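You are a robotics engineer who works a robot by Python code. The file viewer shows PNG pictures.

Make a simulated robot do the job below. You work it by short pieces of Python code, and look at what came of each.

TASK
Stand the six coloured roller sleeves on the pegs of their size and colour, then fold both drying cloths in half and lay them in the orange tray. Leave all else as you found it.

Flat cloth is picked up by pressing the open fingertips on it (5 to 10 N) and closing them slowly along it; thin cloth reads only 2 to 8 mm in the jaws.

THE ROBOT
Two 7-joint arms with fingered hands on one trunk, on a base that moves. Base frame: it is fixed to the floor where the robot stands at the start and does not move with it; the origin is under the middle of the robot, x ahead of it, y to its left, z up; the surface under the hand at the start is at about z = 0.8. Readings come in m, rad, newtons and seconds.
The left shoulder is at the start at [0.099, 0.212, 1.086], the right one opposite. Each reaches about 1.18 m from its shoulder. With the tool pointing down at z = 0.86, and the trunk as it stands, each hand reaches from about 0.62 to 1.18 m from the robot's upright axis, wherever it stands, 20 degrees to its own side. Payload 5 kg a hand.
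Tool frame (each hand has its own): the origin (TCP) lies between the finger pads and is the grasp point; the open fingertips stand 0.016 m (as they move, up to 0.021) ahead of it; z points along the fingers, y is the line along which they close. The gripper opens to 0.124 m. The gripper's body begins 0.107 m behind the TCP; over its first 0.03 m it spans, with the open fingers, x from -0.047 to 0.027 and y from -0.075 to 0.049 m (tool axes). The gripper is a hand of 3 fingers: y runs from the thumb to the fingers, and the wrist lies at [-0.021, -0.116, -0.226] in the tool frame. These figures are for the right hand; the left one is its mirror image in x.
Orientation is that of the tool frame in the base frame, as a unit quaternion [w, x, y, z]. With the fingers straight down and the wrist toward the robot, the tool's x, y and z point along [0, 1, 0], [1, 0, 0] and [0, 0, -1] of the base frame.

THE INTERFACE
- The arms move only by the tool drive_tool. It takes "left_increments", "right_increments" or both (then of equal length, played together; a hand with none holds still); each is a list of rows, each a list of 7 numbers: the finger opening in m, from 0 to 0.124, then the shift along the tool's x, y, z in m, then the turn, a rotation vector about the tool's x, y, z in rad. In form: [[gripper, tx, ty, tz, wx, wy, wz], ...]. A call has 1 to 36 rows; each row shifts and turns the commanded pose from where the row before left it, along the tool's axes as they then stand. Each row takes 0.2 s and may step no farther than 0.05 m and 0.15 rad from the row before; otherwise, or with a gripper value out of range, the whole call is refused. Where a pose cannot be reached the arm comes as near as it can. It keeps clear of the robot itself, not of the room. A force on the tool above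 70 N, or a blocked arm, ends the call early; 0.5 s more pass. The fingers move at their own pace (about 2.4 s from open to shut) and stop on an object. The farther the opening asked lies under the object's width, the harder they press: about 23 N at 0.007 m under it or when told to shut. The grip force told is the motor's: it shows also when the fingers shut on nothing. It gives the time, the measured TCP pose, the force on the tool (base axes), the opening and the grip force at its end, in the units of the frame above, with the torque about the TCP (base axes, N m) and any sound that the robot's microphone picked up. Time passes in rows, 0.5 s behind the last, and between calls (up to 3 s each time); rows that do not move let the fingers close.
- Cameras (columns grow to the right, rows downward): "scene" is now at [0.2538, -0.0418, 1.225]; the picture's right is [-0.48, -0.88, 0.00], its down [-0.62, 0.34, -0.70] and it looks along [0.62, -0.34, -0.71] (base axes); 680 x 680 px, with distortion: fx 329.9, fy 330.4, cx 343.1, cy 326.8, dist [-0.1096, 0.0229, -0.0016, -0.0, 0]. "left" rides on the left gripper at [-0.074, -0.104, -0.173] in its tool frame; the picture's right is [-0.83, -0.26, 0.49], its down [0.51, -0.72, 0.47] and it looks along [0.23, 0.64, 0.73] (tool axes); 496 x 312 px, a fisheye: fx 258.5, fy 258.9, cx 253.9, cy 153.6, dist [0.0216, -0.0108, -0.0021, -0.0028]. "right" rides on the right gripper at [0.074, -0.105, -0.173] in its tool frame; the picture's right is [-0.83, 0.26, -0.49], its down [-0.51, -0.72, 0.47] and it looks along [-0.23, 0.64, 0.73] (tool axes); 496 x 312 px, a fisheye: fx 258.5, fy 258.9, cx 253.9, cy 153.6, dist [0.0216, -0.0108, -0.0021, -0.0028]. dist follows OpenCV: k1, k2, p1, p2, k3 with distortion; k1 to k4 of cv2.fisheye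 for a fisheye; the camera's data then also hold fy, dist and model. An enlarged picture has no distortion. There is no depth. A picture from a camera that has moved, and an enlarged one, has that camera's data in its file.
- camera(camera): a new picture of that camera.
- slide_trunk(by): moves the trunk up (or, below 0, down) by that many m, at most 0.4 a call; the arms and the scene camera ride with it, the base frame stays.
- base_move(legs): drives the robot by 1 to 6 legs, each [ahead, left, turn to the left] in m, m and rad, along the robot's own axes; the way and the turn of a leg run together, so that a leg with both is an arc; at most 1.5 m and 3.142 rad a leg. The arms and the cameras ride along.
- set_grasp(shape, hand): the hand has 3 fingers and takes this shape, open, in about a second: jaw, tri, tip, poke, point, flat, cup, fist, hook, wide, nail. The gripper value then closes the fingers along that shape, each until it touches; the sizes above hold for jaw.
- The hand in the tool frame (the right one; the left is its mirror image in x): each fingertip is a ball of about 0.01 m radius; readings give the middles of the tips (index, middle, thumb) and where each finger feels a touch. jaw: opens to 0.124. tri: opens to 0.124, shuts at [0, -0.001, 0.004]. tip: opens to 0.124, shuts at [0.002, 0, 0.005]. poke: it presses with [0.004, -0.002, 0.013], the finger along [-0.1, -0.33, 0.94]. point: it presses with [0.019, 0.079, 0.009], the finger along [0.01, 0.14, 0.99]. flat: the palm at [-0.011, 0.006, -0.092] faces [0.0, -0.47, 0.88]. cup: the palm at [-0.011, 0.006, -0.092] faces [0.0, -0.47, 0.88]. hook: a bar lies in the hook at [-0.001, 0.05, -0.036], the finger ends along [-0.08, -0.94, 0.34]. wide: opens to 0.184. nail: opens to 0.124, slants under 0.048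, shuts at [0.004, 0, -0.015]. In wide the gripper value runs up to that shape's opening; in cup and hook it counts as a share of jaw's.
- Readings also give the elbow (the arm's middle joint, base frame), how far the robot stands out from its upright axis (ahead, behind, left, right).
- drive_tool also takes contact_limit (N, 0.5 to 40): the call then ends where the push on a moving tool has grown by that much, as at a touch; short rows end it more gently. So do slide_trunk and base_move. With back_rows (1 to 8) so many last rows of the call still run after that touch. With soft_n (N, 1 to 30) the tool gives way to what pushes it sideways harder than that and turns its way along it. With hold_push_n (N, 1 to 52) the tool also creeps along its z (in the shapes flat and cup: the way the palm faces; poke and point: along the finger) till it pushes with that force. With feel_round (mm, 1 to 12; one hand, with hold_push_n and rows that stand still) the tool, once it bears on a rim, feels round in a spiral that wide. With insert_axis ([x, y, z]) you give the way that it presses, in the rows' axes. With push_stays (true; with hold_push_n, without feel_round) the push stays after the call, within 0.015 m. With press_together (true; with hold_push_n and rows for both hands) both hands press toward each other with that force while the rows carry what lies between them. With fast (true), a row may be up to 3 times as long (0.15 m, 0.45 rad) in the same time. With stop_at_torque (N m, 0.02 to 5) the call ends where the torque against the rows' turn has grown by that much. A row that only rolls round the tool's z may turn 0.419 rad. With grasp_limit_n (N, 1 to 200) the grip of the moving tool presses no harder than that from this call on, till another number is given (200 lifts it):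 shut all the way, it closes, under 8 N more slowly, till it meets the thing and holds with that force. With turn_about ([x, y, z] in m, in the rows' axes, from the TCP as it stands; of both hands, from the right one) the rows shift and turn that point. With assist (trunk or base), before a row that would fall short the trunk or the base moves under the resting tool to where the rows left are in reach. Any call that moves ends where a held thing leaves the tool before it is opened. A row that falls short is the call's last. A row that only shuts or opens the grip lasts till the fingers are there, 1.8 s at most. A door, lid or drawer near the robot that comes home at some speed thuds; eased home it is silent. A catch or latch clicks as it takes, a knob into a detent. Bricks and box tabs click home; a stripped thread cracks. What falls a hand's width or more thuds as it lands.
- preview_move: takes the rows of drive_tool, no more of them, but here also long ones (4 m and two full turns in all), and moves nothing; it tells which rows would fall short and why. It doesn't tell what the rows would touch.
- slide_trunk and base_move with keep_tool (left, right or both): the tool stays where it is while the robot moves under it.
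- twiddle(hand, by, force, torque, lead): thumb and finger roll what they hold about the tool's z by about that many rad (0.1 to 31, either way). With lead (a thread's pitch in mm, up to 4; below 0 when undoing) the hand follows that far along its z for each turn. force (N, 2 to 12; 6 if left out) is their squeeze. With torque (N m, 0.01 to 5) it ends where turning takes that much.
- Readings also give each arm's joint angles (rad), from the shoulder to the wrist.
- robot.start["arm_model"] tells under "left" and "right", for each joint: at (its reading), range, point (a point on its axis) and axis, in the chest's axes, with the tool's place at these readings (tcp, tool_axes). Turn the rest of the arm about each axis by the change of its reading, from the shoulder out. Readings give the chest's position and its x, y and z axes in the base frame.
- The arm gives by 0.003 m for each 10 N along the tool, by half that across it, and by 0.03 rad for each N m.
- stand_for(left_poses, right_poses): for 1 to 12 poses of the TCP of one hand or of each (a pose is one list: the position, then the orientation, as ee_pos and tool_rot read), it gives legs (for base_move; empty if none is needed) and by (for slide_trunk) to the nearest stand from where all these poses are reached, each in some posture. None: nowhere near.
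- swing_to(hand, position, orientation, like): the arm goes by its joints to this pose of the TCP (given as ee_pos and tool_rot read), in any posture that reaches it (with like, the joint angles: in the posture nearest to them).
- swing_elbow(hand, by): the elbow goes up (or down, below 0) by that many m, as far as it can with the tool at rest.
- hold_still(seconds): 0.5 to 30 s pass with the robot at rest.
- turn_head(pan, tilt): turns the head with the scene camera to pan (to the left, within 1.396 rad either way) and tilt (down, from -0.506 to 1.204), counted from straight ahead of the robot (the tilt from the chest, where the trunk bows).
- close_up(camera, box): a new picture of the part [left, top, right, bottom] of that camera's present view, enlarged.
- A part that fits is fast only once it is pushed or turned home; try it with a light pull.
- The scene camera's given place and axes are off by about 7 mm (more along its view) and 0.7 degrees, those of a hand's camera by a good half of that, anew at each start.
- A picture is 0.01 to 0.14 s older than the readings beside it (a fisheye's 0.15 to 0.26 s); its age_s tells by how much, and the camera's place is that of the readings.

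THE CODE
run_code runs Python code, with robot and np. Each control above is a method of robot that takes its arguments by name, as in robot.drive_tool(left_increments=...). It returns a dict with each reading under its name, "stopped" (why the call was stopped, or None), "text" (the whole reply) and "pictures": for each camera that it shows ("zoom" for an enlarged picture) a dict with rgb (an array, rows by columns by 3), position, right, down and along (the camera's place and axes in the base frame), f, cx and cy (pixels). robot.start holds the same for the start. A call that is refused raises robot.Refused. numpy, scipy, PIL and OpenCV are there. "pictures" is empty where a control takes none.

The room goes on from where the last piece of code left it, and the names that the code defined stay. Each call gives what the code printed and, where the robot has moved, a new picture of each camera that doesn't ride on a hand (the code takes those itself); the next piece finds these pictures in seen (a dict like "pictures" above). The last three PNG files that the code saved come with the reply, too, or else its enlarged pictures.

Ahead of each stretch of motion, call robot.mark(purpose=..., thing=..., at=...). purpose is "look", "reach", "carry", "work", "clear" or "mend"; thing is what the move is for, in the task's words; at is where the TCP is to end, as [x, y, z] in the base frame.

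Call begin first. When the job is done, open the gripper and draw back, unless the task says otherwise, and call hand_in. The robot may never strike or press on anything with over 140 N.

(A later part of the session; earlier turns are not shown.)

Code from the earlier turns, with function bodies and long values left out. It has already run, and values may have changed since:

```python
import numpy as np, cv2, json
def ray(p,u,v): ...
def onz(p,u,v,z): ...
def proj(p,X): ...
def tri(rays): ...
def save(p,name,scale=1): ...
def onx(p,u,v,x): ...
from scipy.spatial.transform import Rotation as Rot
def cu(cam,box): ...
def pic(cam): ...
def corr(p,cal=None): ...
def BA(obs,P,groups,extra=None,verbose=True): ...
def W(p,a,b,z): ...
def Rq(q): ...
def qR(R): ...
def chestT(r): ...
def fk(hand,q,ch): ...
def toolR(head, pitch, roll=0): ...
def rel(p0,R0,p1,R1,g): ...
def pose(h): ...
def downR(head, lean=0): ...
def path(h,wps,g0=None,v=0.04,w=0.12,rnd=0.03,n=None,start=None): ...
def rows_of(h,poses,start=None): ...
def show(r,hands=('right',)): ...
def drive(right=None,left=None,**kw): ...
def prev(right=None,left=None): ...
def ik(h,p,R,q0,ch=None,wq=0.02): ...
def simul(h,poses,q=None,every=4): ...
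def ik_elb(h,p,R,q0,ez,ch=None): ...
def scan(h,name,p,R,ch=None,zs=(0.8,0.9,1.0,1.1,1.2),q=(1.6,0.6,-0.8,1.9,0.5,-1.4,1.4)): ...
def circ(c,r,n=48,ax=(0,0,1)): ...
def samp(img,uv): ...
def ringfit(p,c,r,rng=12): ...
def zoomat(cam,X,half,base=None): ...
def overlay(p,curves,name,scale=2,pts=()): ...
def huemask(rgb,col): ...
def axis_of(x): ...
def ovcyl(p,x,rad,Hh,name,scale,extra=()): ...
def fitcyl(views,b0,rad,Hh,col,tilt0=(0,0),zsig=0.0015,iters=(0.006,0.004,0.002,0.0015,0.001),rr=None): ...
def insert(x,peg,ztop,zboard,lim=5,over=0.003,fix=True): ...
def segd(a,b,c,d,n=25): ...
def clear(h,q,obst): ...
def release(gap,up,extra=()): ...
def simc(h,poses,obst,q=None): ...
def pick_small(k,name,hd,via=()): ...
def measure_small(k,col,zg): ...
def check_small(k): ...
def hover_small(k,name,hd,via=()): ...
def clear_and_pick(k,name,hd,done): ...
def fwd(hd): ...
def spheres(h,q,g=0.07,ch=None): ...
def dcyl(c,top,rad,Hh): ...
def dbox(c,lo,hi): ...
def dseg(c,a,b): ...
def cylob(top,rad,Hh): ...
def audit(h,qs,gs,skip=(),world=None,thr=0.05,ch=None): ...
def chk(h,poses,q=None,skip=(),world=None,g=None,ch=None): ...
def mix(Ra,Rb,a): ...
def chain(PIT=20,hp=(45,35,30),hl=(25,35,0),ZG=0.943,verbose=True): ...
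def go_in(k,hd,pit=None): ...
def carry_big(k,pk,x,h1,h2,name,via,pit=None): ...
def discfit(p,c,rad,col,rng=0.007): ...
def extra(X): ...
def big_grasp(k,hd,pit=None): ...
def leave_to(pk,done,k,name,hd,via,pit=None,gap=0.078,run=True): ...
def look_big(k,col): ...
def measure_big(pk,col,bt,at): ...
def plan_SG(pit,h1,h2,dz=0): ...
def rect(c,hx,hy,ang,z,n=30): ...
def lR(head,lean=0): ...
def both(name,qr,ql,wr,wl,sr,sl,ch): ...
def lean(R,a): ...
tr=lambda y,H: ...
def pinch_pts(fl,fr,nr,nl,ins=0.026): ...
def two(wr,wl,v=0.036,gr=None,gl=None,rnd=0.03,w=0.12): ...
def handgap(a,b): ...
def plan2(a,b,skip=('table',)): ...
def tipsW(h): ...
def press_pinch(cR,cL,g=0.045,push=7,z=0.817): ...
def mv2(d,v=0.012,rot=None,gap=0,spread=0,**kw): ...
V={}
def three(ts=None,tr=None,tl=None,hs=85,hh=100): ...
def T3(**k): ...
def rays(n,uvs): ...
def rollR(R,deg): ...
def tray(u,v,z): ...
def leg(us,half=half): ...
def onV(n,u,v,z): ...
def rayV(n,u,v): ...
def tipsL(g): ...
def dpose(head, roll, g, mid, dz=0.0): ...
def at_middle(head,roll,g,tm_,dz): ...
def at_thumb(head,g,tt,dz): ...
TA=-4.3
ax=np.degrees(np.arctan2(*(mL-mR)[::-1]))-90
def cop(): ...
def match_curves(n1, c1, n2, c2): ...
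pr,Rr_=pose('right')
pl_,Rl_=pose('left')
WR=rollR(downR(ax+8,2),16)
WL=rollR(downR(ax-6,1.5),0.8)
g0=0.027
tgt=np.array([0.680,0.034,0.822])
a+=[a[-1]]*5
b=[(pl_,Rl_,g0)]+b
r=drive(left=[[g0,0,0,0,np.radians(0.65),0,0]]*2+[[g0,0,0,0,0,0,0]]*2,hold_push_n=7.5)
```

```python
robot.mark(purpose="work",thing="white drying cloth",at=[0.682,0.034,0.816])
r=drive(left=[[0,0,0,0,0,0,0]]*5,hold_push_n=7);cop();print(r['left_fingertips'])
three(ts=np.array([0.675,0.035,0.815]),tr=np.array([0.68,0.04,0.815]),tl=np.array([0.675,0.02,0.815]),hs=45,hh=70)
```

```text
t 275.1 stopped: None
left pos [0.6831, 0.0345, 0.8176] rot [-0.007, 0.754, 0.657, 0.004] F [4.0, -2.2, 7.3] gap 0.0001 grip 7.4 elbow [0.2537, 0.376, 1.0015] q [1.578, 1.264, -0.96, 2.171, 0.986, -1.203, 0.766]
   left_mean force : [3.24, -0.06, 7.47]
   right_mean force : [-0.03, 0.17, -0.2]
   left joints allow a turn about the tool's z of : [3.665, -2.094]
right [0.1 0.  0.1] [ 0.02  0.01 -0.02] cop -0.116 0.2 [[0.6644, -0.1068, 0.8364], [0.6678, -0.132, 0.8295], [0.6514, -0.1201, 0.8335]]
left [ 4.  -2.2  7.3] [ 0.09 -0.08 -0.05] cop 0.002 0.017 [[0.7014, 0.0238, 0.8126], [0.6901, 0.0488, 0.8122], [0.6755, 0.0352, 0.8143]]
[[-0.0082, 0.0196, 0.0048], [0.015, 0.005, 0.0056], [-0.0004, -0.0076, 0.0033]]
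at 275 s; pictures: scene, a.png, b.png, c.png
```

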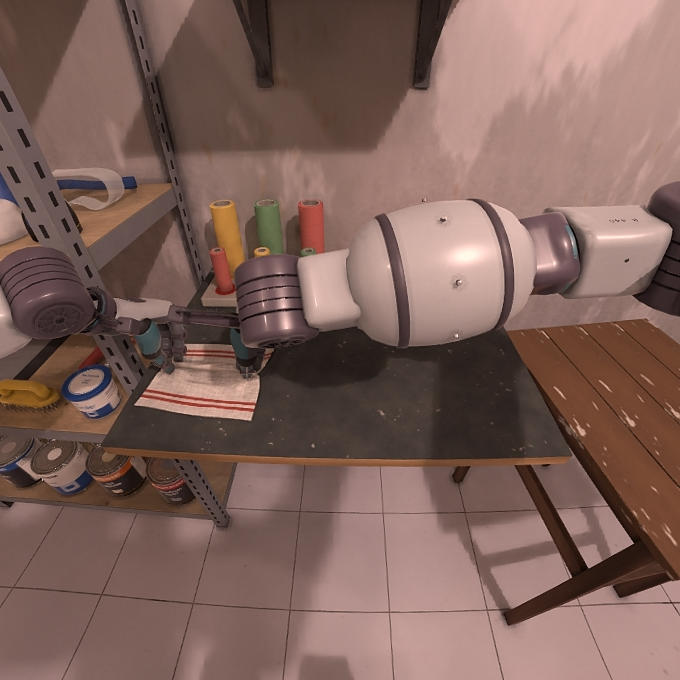

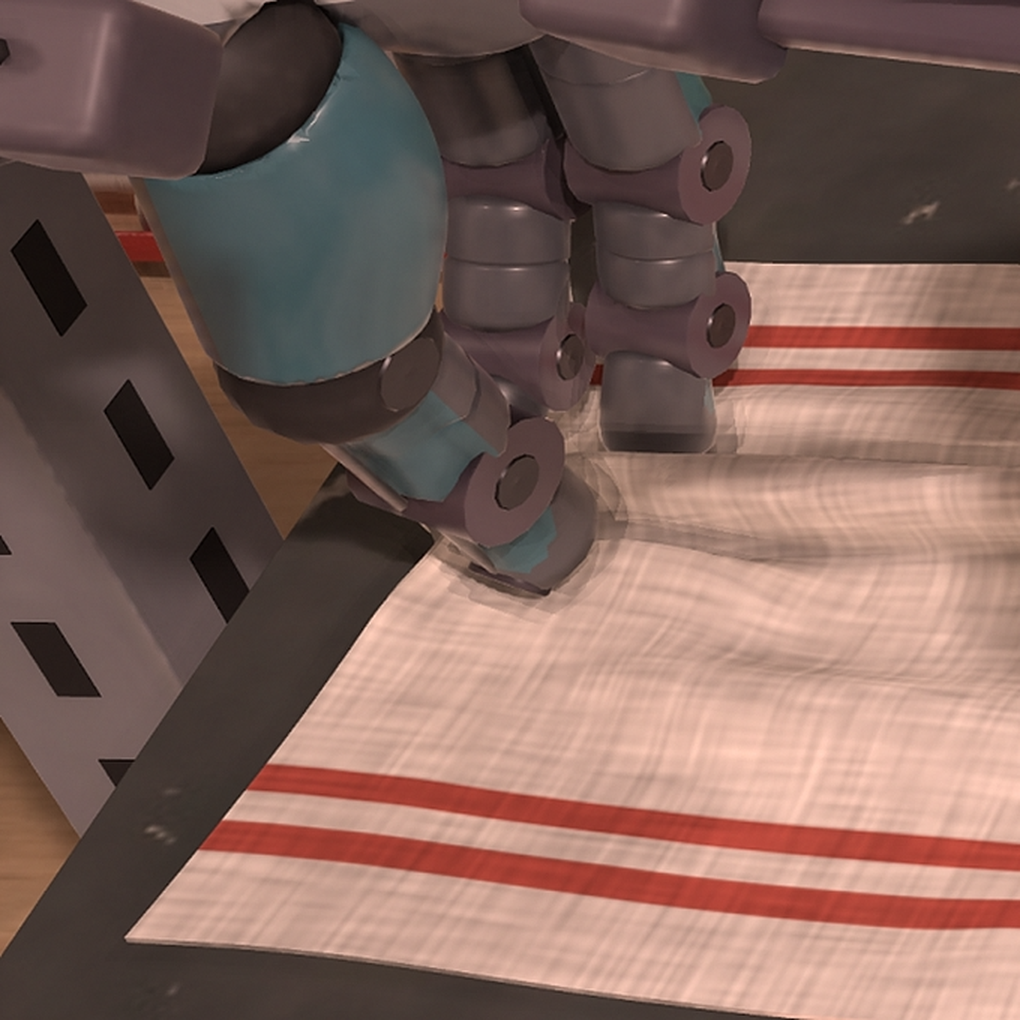

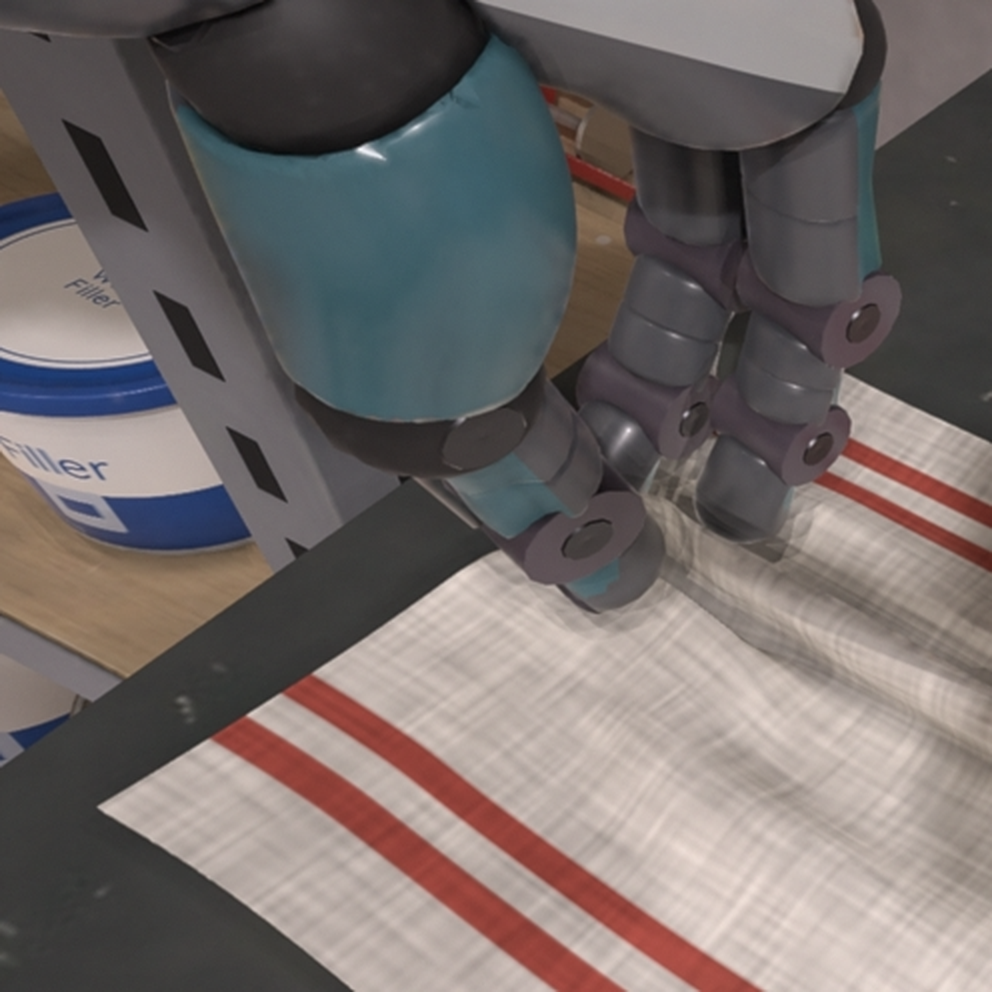

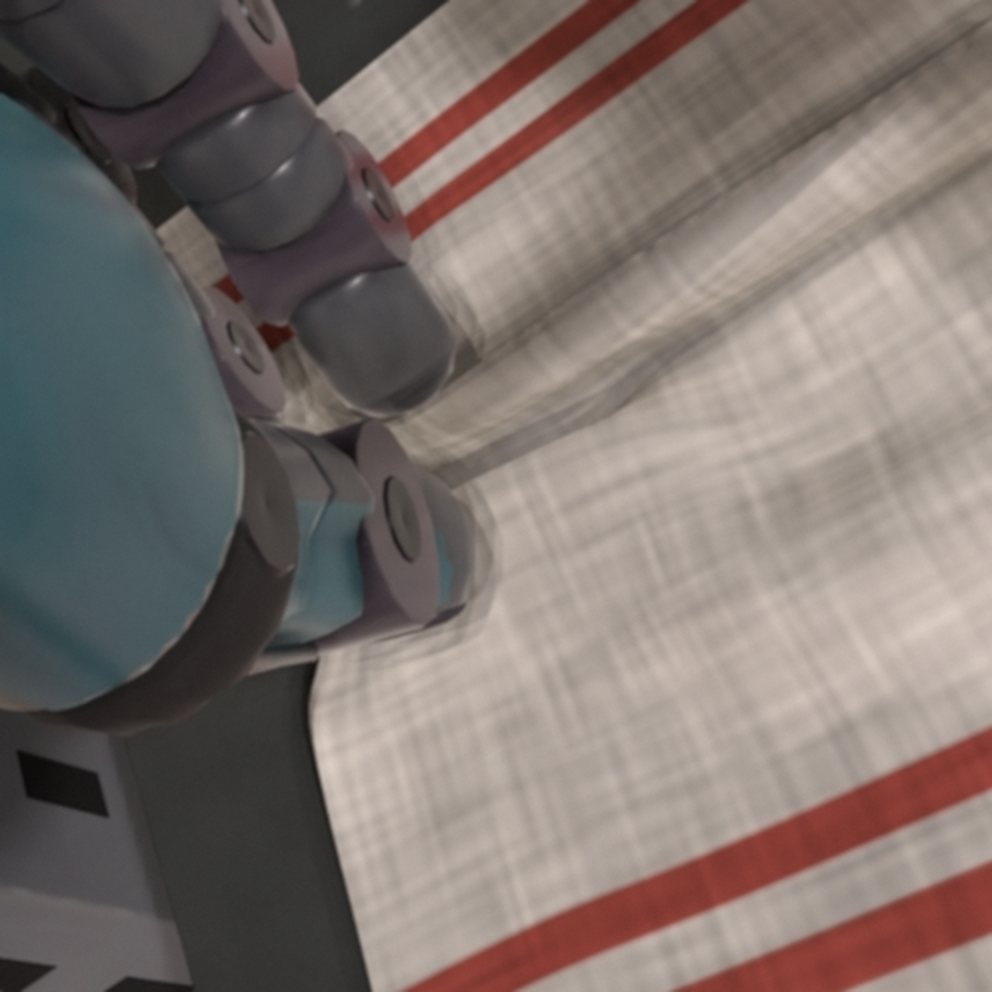

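```python
r=drive(left=[[0,0,0,0,0,0,0]]*2,hold_push_n=5);cop();print(r['left_fingertips'])
three(ts=np.array([0.675,0.035,0.815]),tr=np.array([0.68,0.04,0.815]),tl=np.array([0.675,0.02,0.815]),hs=45,hh=70)
```

```text
t 279.0 stopped: None
left pos [0.6819, 0.0362, 0.8161] rot [-0.009, 0.754, 0.657, 0.003] F [1.9, -0.7, 4.4] gap 0.0001 grip 22.7 elbow [0.2558, 0.3767, 1.0014] q [1.578, 1.262, -0.962, 2.169, 0.988, -1.208, 0.763]
   left_mean force : [2.46, -0.58, 4.9]
   right_mean force : [0.2, 0.32, -0.12]
   left joints allow a turn about the tool's z of : [3.665, -2.094]
right [-0.3  0.2  0.5] [ 0.02 -0.03 -0.02] cop 0.07 0.034 [[0.6611, -0.108, 0.8363], [0.6695, -0.1299, 0.8283], [0.6544, -0.1173, 0.8345]]
left [ 1.9 -0.7  4.4] [ 0.03 -0.07 -0.03] cop 0.009 0.009 [[0.6945, 0.0252, 0.8117], [0.6867, 0.0515, 0.8115], [0.6781, 0.0343, 0.8133]]
[[-0.0092, 0.014, 0.0041], [0.0157, 0.0027, 0.0048], [-0.0025, -0.0035, 0.0028]]
at 279 s; pictures: scene, a.png, b.png, c.png
```

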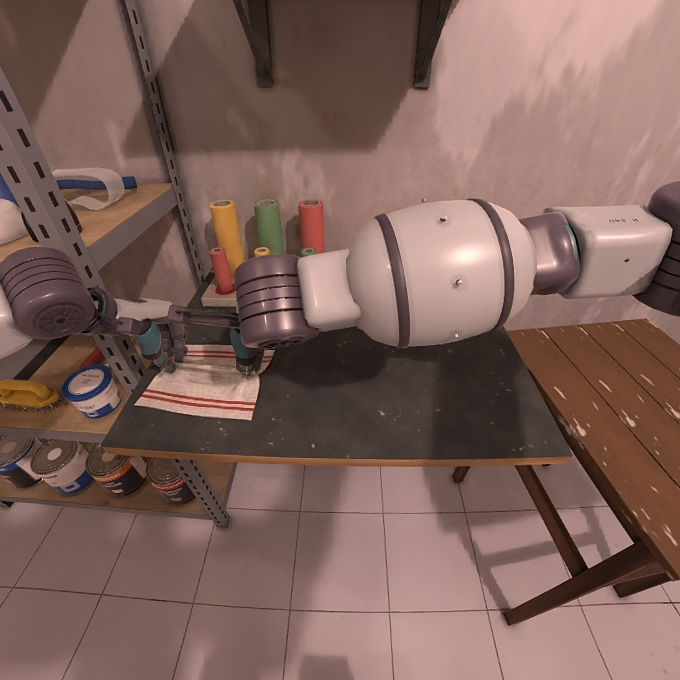

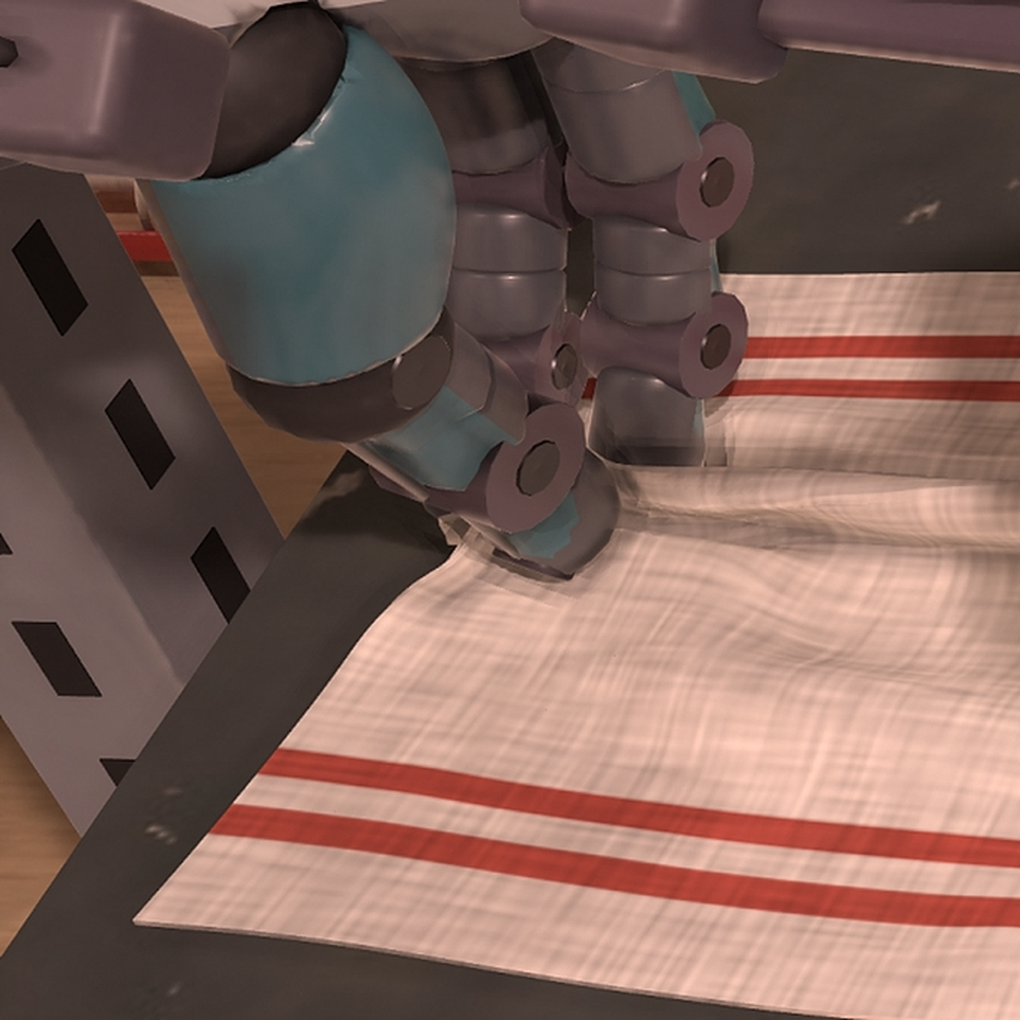

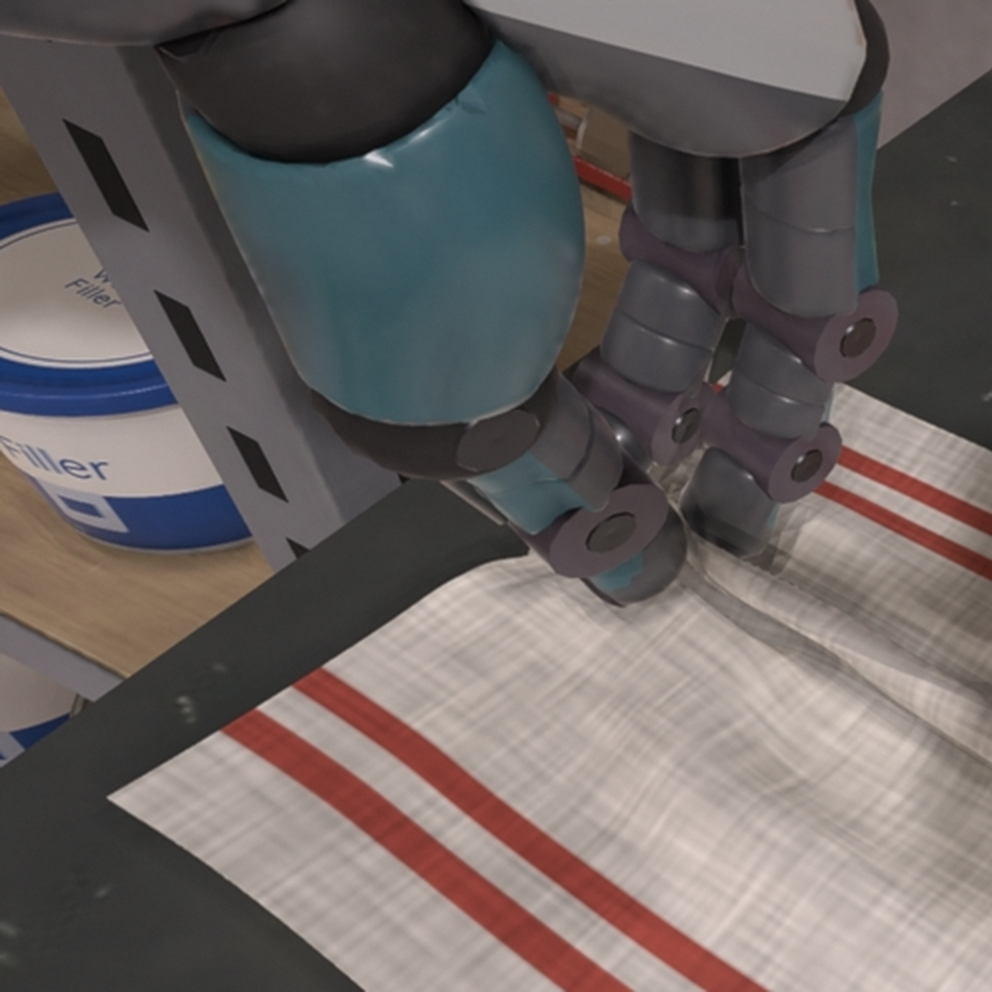

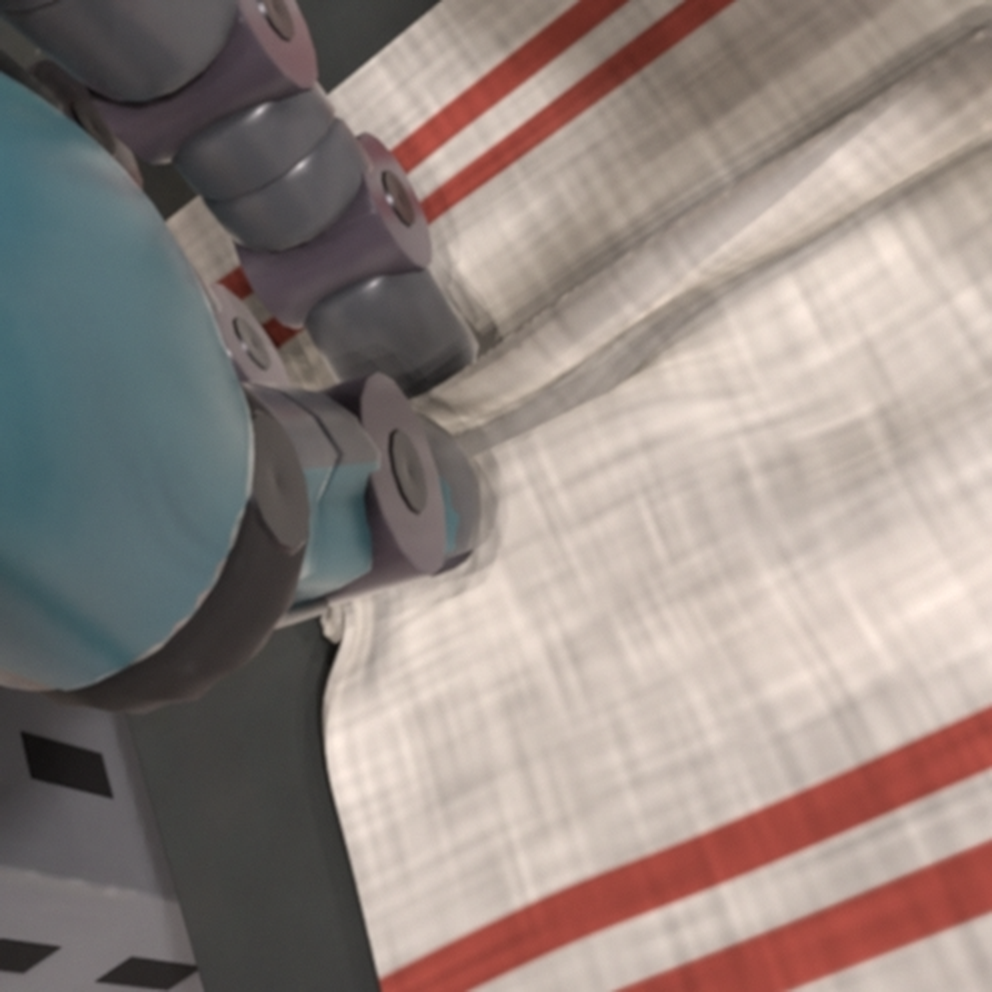

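```python
pr,Rr_=pose('right');pl_,Rl_=pose('left')
robot.mark(purpose="work",thing="white drying cloth",at=[0.682,0.03,0.868])
a,b=two([(np.array([pr[0]+0.002,pr[1]+0.001,0.869]),Rr_,0)],[(np.array([pl_[0],pl_[1]-0.003,0.867]),Rl_,0)],v=0.008,gr=0,gl=0)
handgap(a,b)
r=drive(right=rows_of('right',a),left=rows_of('left',b));print(r['right_fingertips'],r['left_fingertips'])
three(ts=np.array([0.67,-0.04,0.84]),tr=np.array([0.68,0.01,0.84]),tl=np.array([0.667,-0.08,0.84]),hs=90,hh=110)
```

```text
between hands (0.021, 'cam', 'cam', 8)
t 281.7 stopped: None
right pos [0.6687, -0.1149, 0.8673] rot [-0.09, 0.661, 0.737, 0.107] F [-0.6, 0.7, -1.4] gap 0.0 grip 22.7 elbow [0.5488, -0.6462, 1.1339] q [2.327, 0.394, -1.724, 2.056, 0.895, -1.223, 1.819]
left pos [0.6814, 0.0326, 0.864] rot [-0.009, 0.755, 0.656, 0.001] F [-0.1, 0.2, -0.2] gap 0.0001 grip 22.9 elbow [0.2664, 0.3735, 1.0091] q [1.658, 1.251, -0.93, 2.176, 1.07, -1.293, 0.745]
   left joints allow a turn about the tool's z of : [3.665, -2.094]
   right joints allow a turn about the tool's z of : [1.571, -1.047]
[[0.009, -0.0048, 0.0021], [-0.0147, -0.0003, 0.0037], [-0.0006, -0.0112, 0.0007]] [[-0.0092, 0.014, 0.0041], [0.016, 0.0023, 0.0052], [-0.0025, -0.0035, 0.0028]]
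at 282 s; pictures: scene, a.png, b.png, c.png
```

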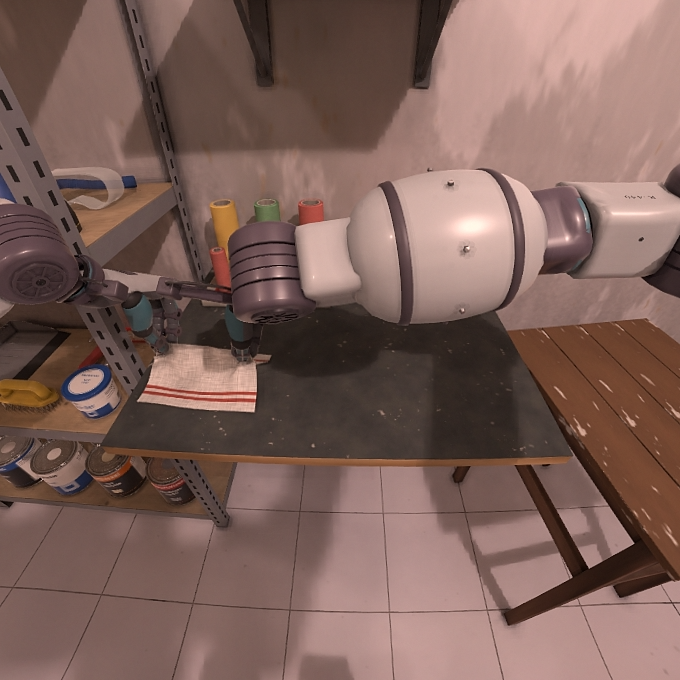

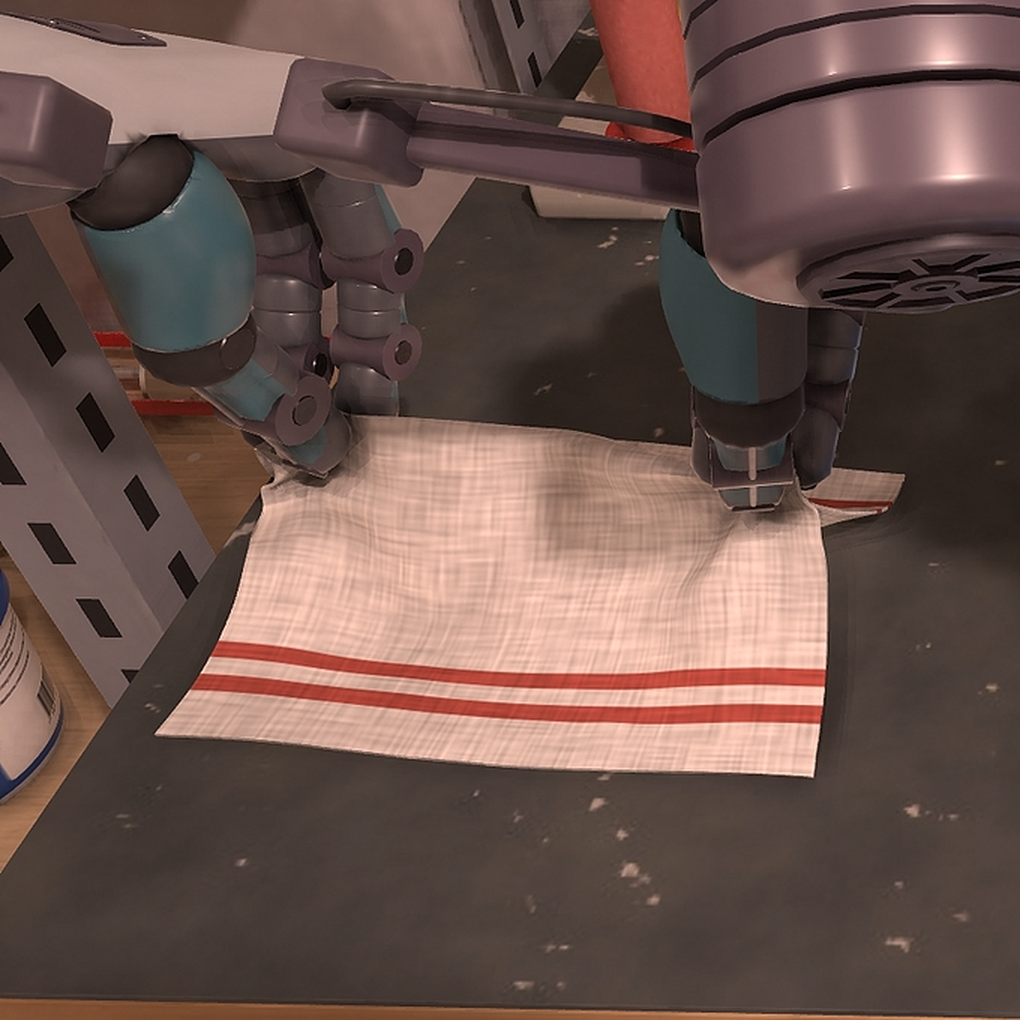

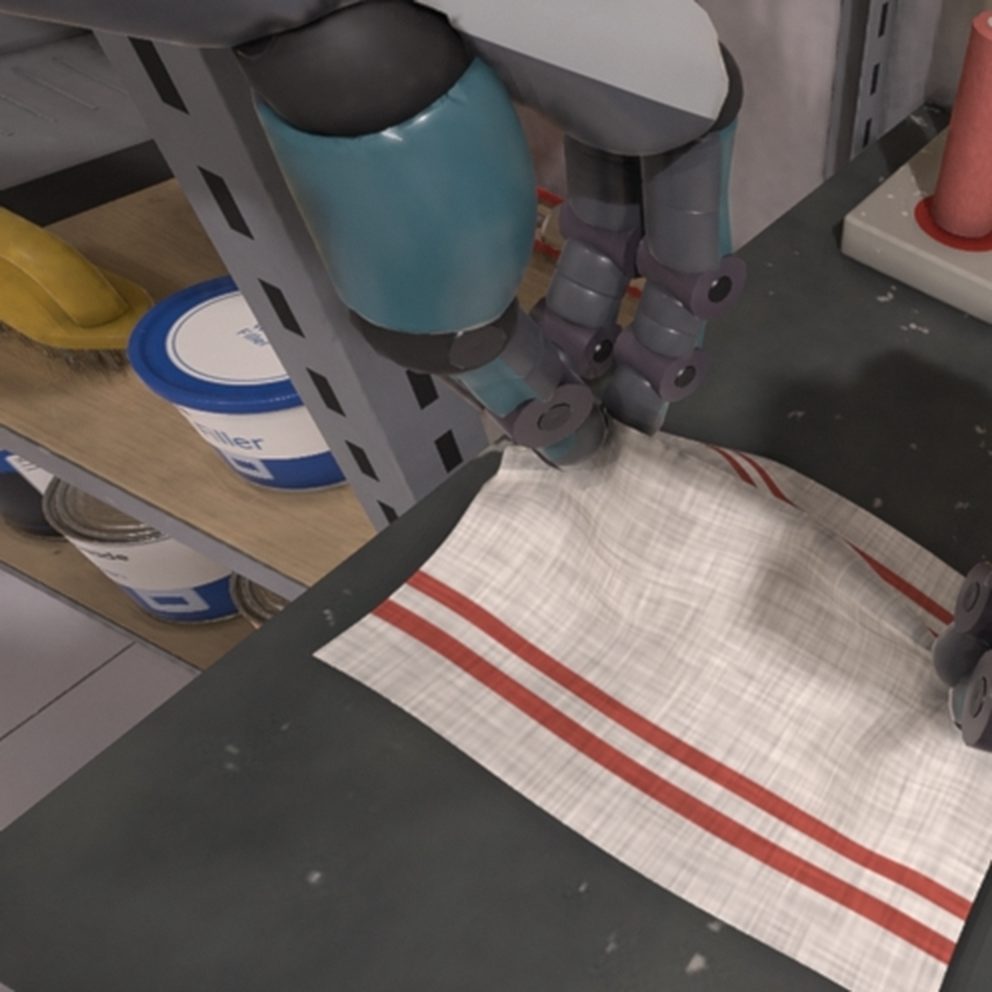

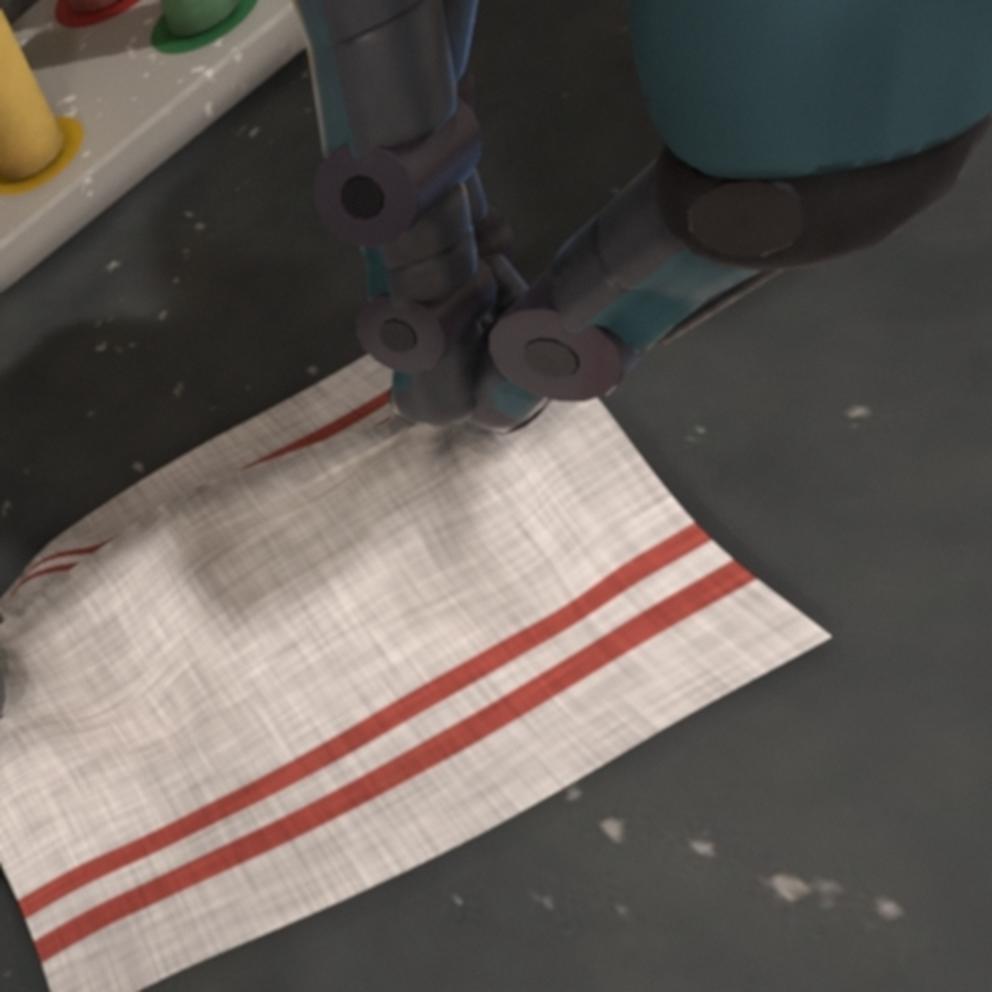

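```python
pr0,Rr0=pose('right');pl0,Rl0=pose('left')
def pinchpt(h): t=tipsW(h);return (t[0]+t[1])/4+t[2]/2
cR,cL=pinchpt('right'),pinchpt('left');C0=(cR+cL)/2;a0=np.degrees(np.arctan2(*(cL-cR)[1::-1]))-90;print(cR,cL,C0,a0)
def pair(c,ang):
    Q=Rot.from_rotvec([0,0,np.radians(ang-a0)]).as_matrix();c=np.array(c,float)
    return (c+Q@(pr0-C0),Q@Rr0,0),(c+Q@(pl0-C0),Q@Rl0,0)
def legs(lst):
    ps=[pair(c,an) for c,an in lst];return [p[0] for p in ps],[p[1] for p in ps]
wr,wl=legs([(C0+[0,-0.012,0.045],a0),(C0+[0.005,-0.06,0.072],a0),(tray(-0.19,0.0,0.934),TA)])
a,b=two(wr,wl,v=0.028,gr=0,gl=0,rnd=0.04)
print(len(a),'spacing',[round(np.linalg.norm(x[0]-y[0]),4) for x,y in zip(a,b)][::3]);plan2(a,b)
```

```text
[ 0.6621 -0.1168  0.8648] [0.6837 0.0328 0.8603] [ 0.6729 -0.042   0.8625] -8.240061376556397
19 spacing [np.float64(0.1481), np.float64(0.1486), np.float64(0.1486), np.float64(0.1484), np.float64(0.1482), np.float64(0.148), np.float64(0.1481)]
  near: {} | joint margin 0.39 j4 | max step 0.08 | q [ 2.4   1.13 -1.69  1.91  1.45 -0.9   0.76] elb [ 0.33 -0.91  1.13]
  near: {'rack': (0.041, 'palm', 1)} | joint margin 0.27 j6 | max step 0.06 | q [ 2.    0.32 -1.16  1.77  0.81 -1.74  1.14] elb [0.56 0.05 1.  ]
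  between hands (0.021, 'cam', 'cam', 0)
every row is in reach
left fingertips at the last pose, as now bent (base frame): [[0.79, -0.392, 0.931], [0.779, -0.366, 0.93], [0.772, -0.383, 0.932]]
right fingertips at the last pose, as now bent (base frame): [[0.767, -0.521, 0.939], [0.776, -0.542, 0.93], [0.762, -0.532, 0.937]]
at 282 s; pictures: scene
```

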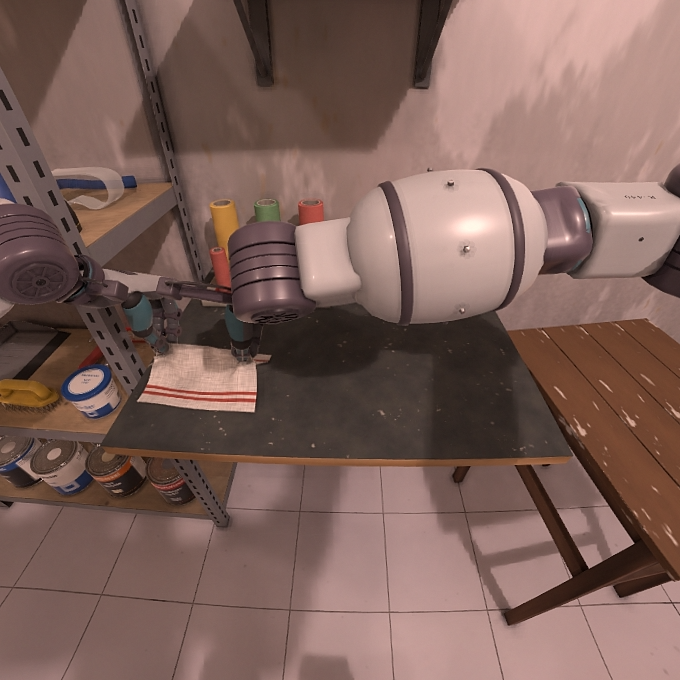

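```python
u_=(cL-cR)/np.linalg.norm(cL-cR);pr0=pr0+u_*0.002;pl0=pl0-u_*0.002
wr,wl=legs([(C0+[0,-0.012,0.045],a0),(C0+[0.005,-0.06,0.072],a0),(tray(-0.19,0.0,0.934),TA)])
a,b=two(wr,wl,v=0.026,gr=0,gl=0,rnd=0.04)
robot.mark(purpose="carry",thing="white drying cloth",at=np.round(wl[-1][0],3).tolist())
r=drive(right=rows_of('right',a),left=rows_of('left',b));print(pinchpt('right'),pinchpt('left'))
c=(pinchpt('right')+pinchpt('left'))/2
three(ts=c-[0,0,0.04],tr=c+[0,0.04,-0.05],tl=c+[0,-0.04,-0.05],hs=95,hh=120)
```

```text
t 286.5 stopped: None
right pos [0.7756, -0.5296, 0.9382] rot [-0.094, 0.637, 0.758, 0.103] F [0.0, 0.0, -0.6] gap 0.0 grip 23.2 elbow [0.3228, -0.9132, 1.1313] q [2.417, 1.134, -1.702, 1.918, 1.445, -0.899, 0.775]
left pos [0.7771, -0.3827, 0.9348] rot [-0.007, 0.733, 0.68, 0.003] F [0.2, -0.3, -0.7] gap 0.0001 grip 23.6 elbow [0.5593, 0.0396, 1.0013] q [1.993, 0.311, -1.15, 1.775, 0.801, -1.747, 1.14]
   left joints allow a turn about the tool's z of : [3.84, -2.094]
   right joints allow a turn about the tool's z of : [2.793, -3.316]
[ 0.7691 -0.5319  0.9357] [ 0.7795 -0.3827  0.931 ]
at 287 s; pictures: scene, a.png, b.png, c.png
```

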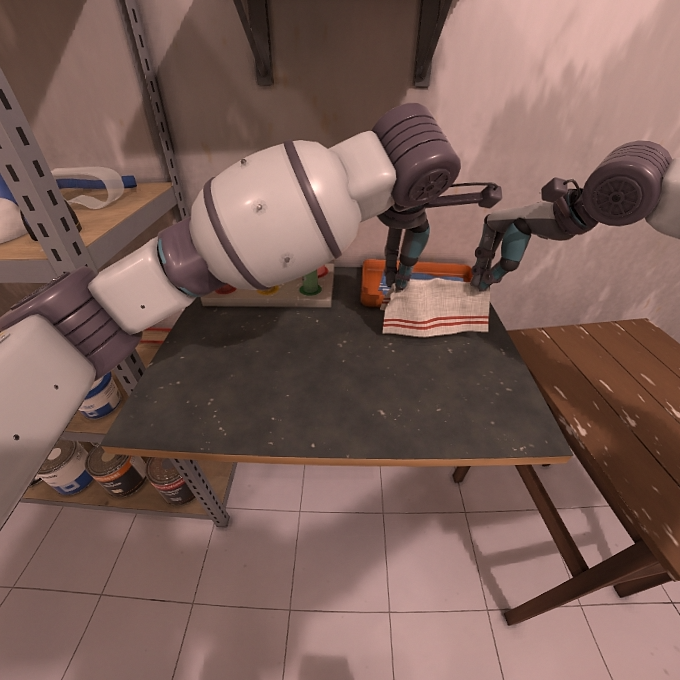

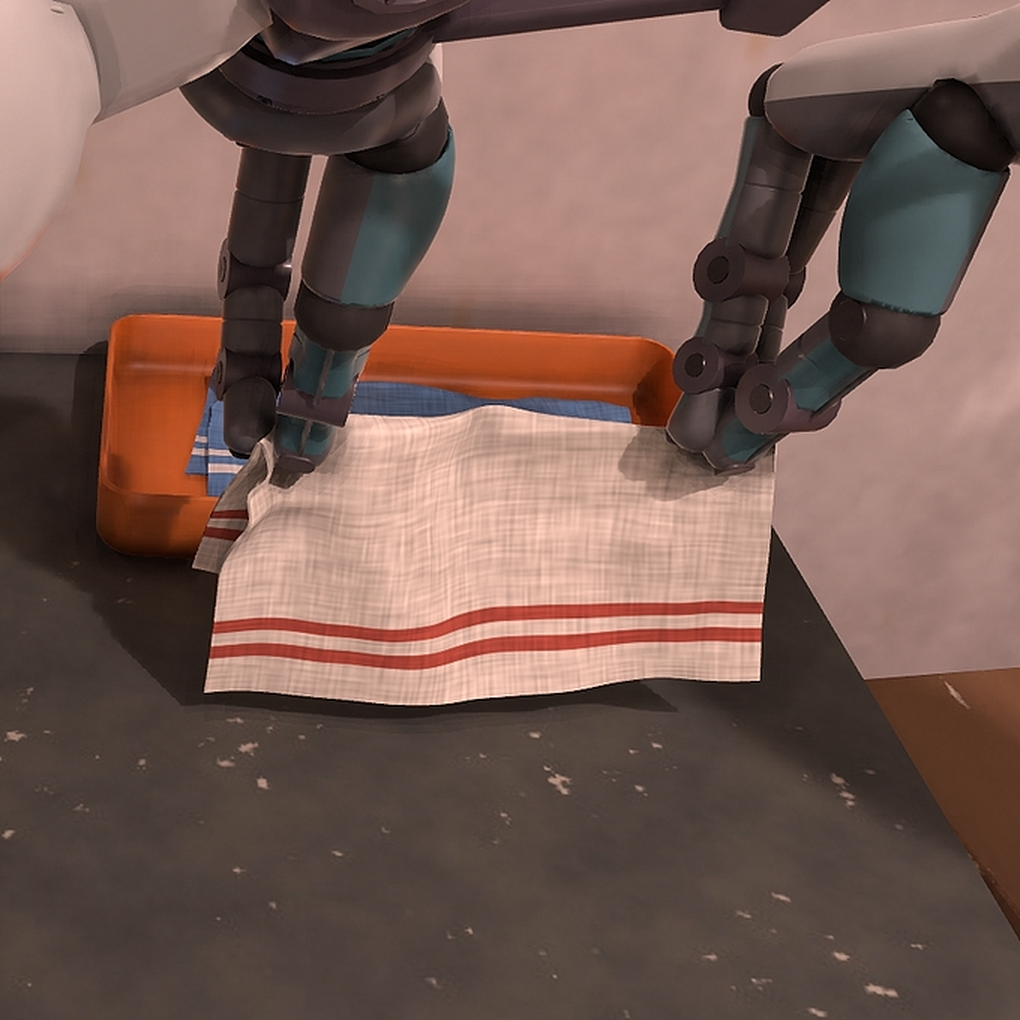

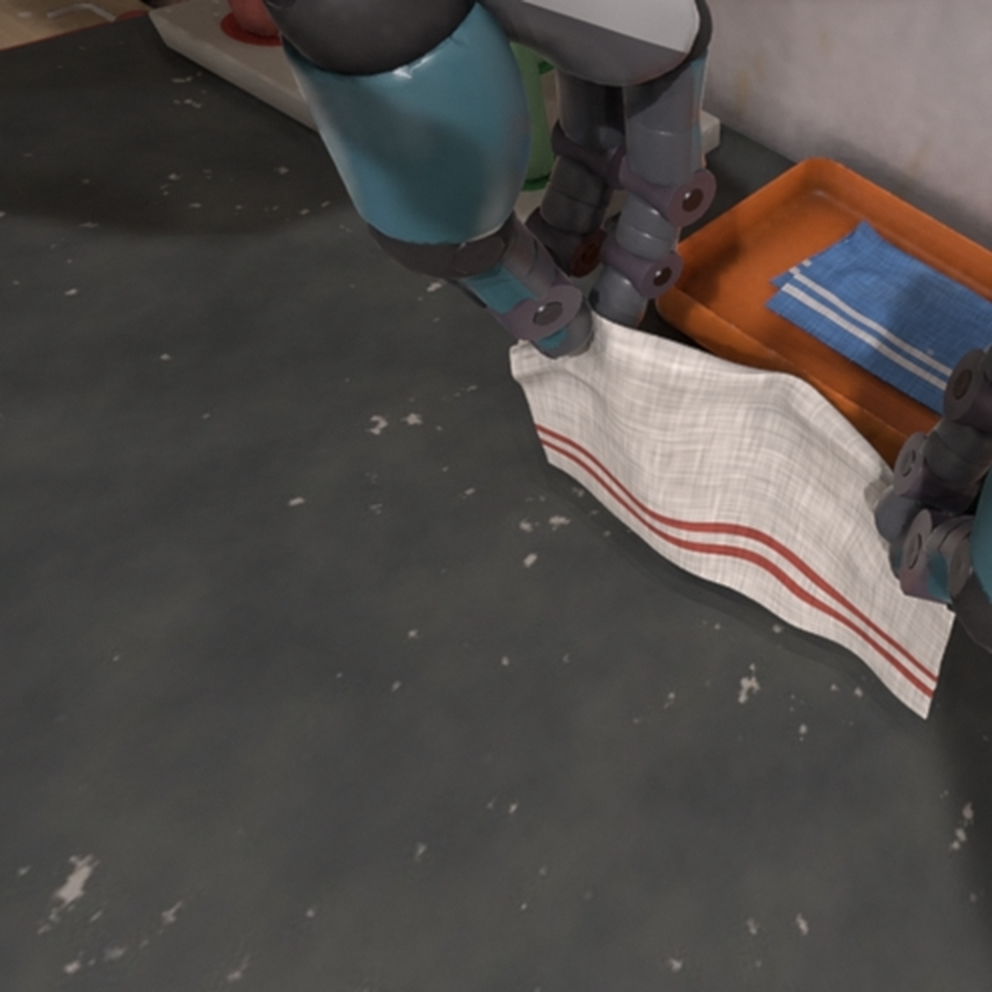

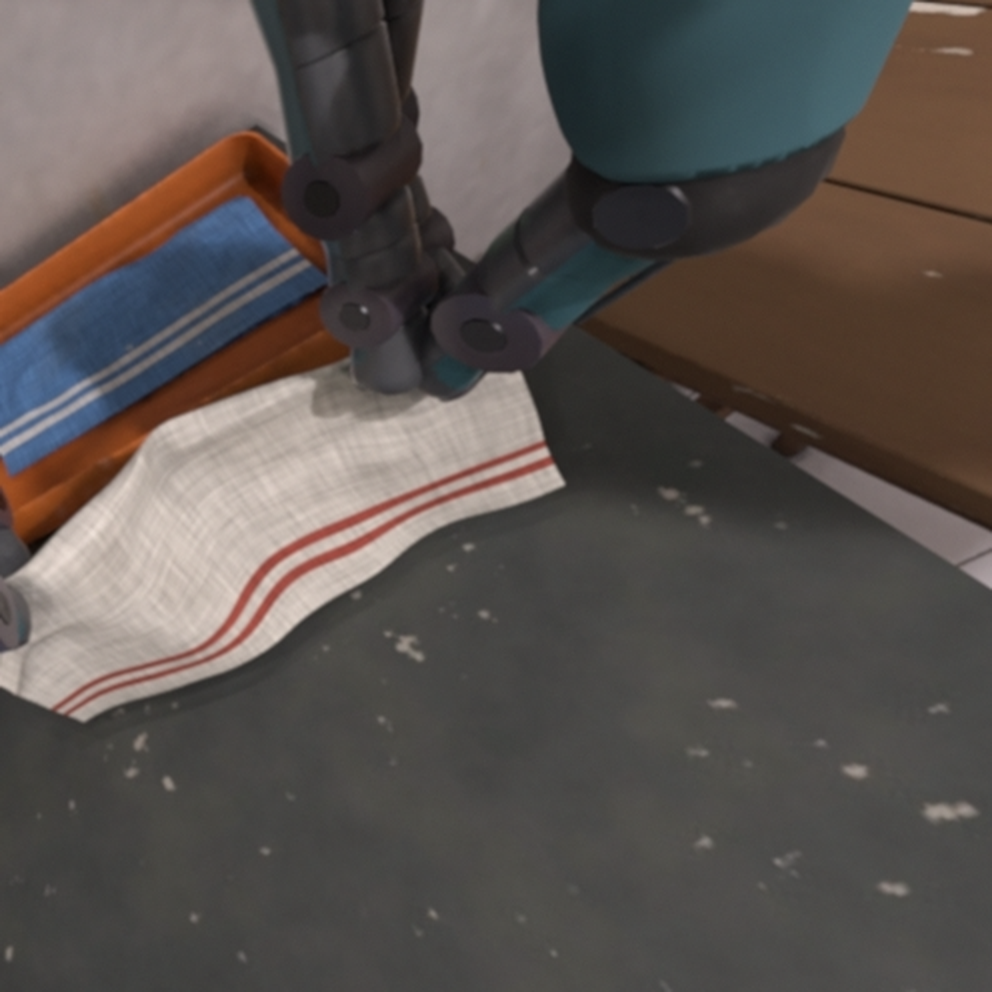

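```python
print('near-left',T3(s=(204,692),r=(549,463),l=(88,722)),'near-right',T3(s=(760,681),r=(927,718),l=(565,485)))
print('far-left ray',[np.round(onV('s',192,568,z),3) for z in (0.84,0.85,0.86,0.87,0.88)])
print('mid fold',T3(s=(500,405),r=(795,375),l=(155,428)))
three(ts=c-[0,0,0.04],tr=c+[0,0.04,-0.05],tl=c+[0,-0.04,-0.05],hs=95,hh=120)
V['s2']=zoomat('scene',pinchpt('left')-[0,0,0.035],40);save(V['s2'],'c.png',1.5)
```

```text
near-left (array([ 0.7723, -0.361 ,  0.8133]), array([1.6, 1.4, 3. ])) near-right (array([ 0.75  , -0.5627,  0.8391]), array([0.9, 0.8, 1.3]))
far-left ray [array([ 0.819, -0.357,  0.84 ]), array([ 0.805, -0.355,  0.85 ]), array([ 0.791, -0.353,  0.86 ]), array([ 0.777, -0.351,  0.87 ]), array([ 0.763, -0.349,  0.88 ])]
mid fold (array([ 0.8031, -0.4605,  0.9254]), array([0.7, 0.7, 0.3]))
at 288 s; pictures: a.png, b.png, c.png
```

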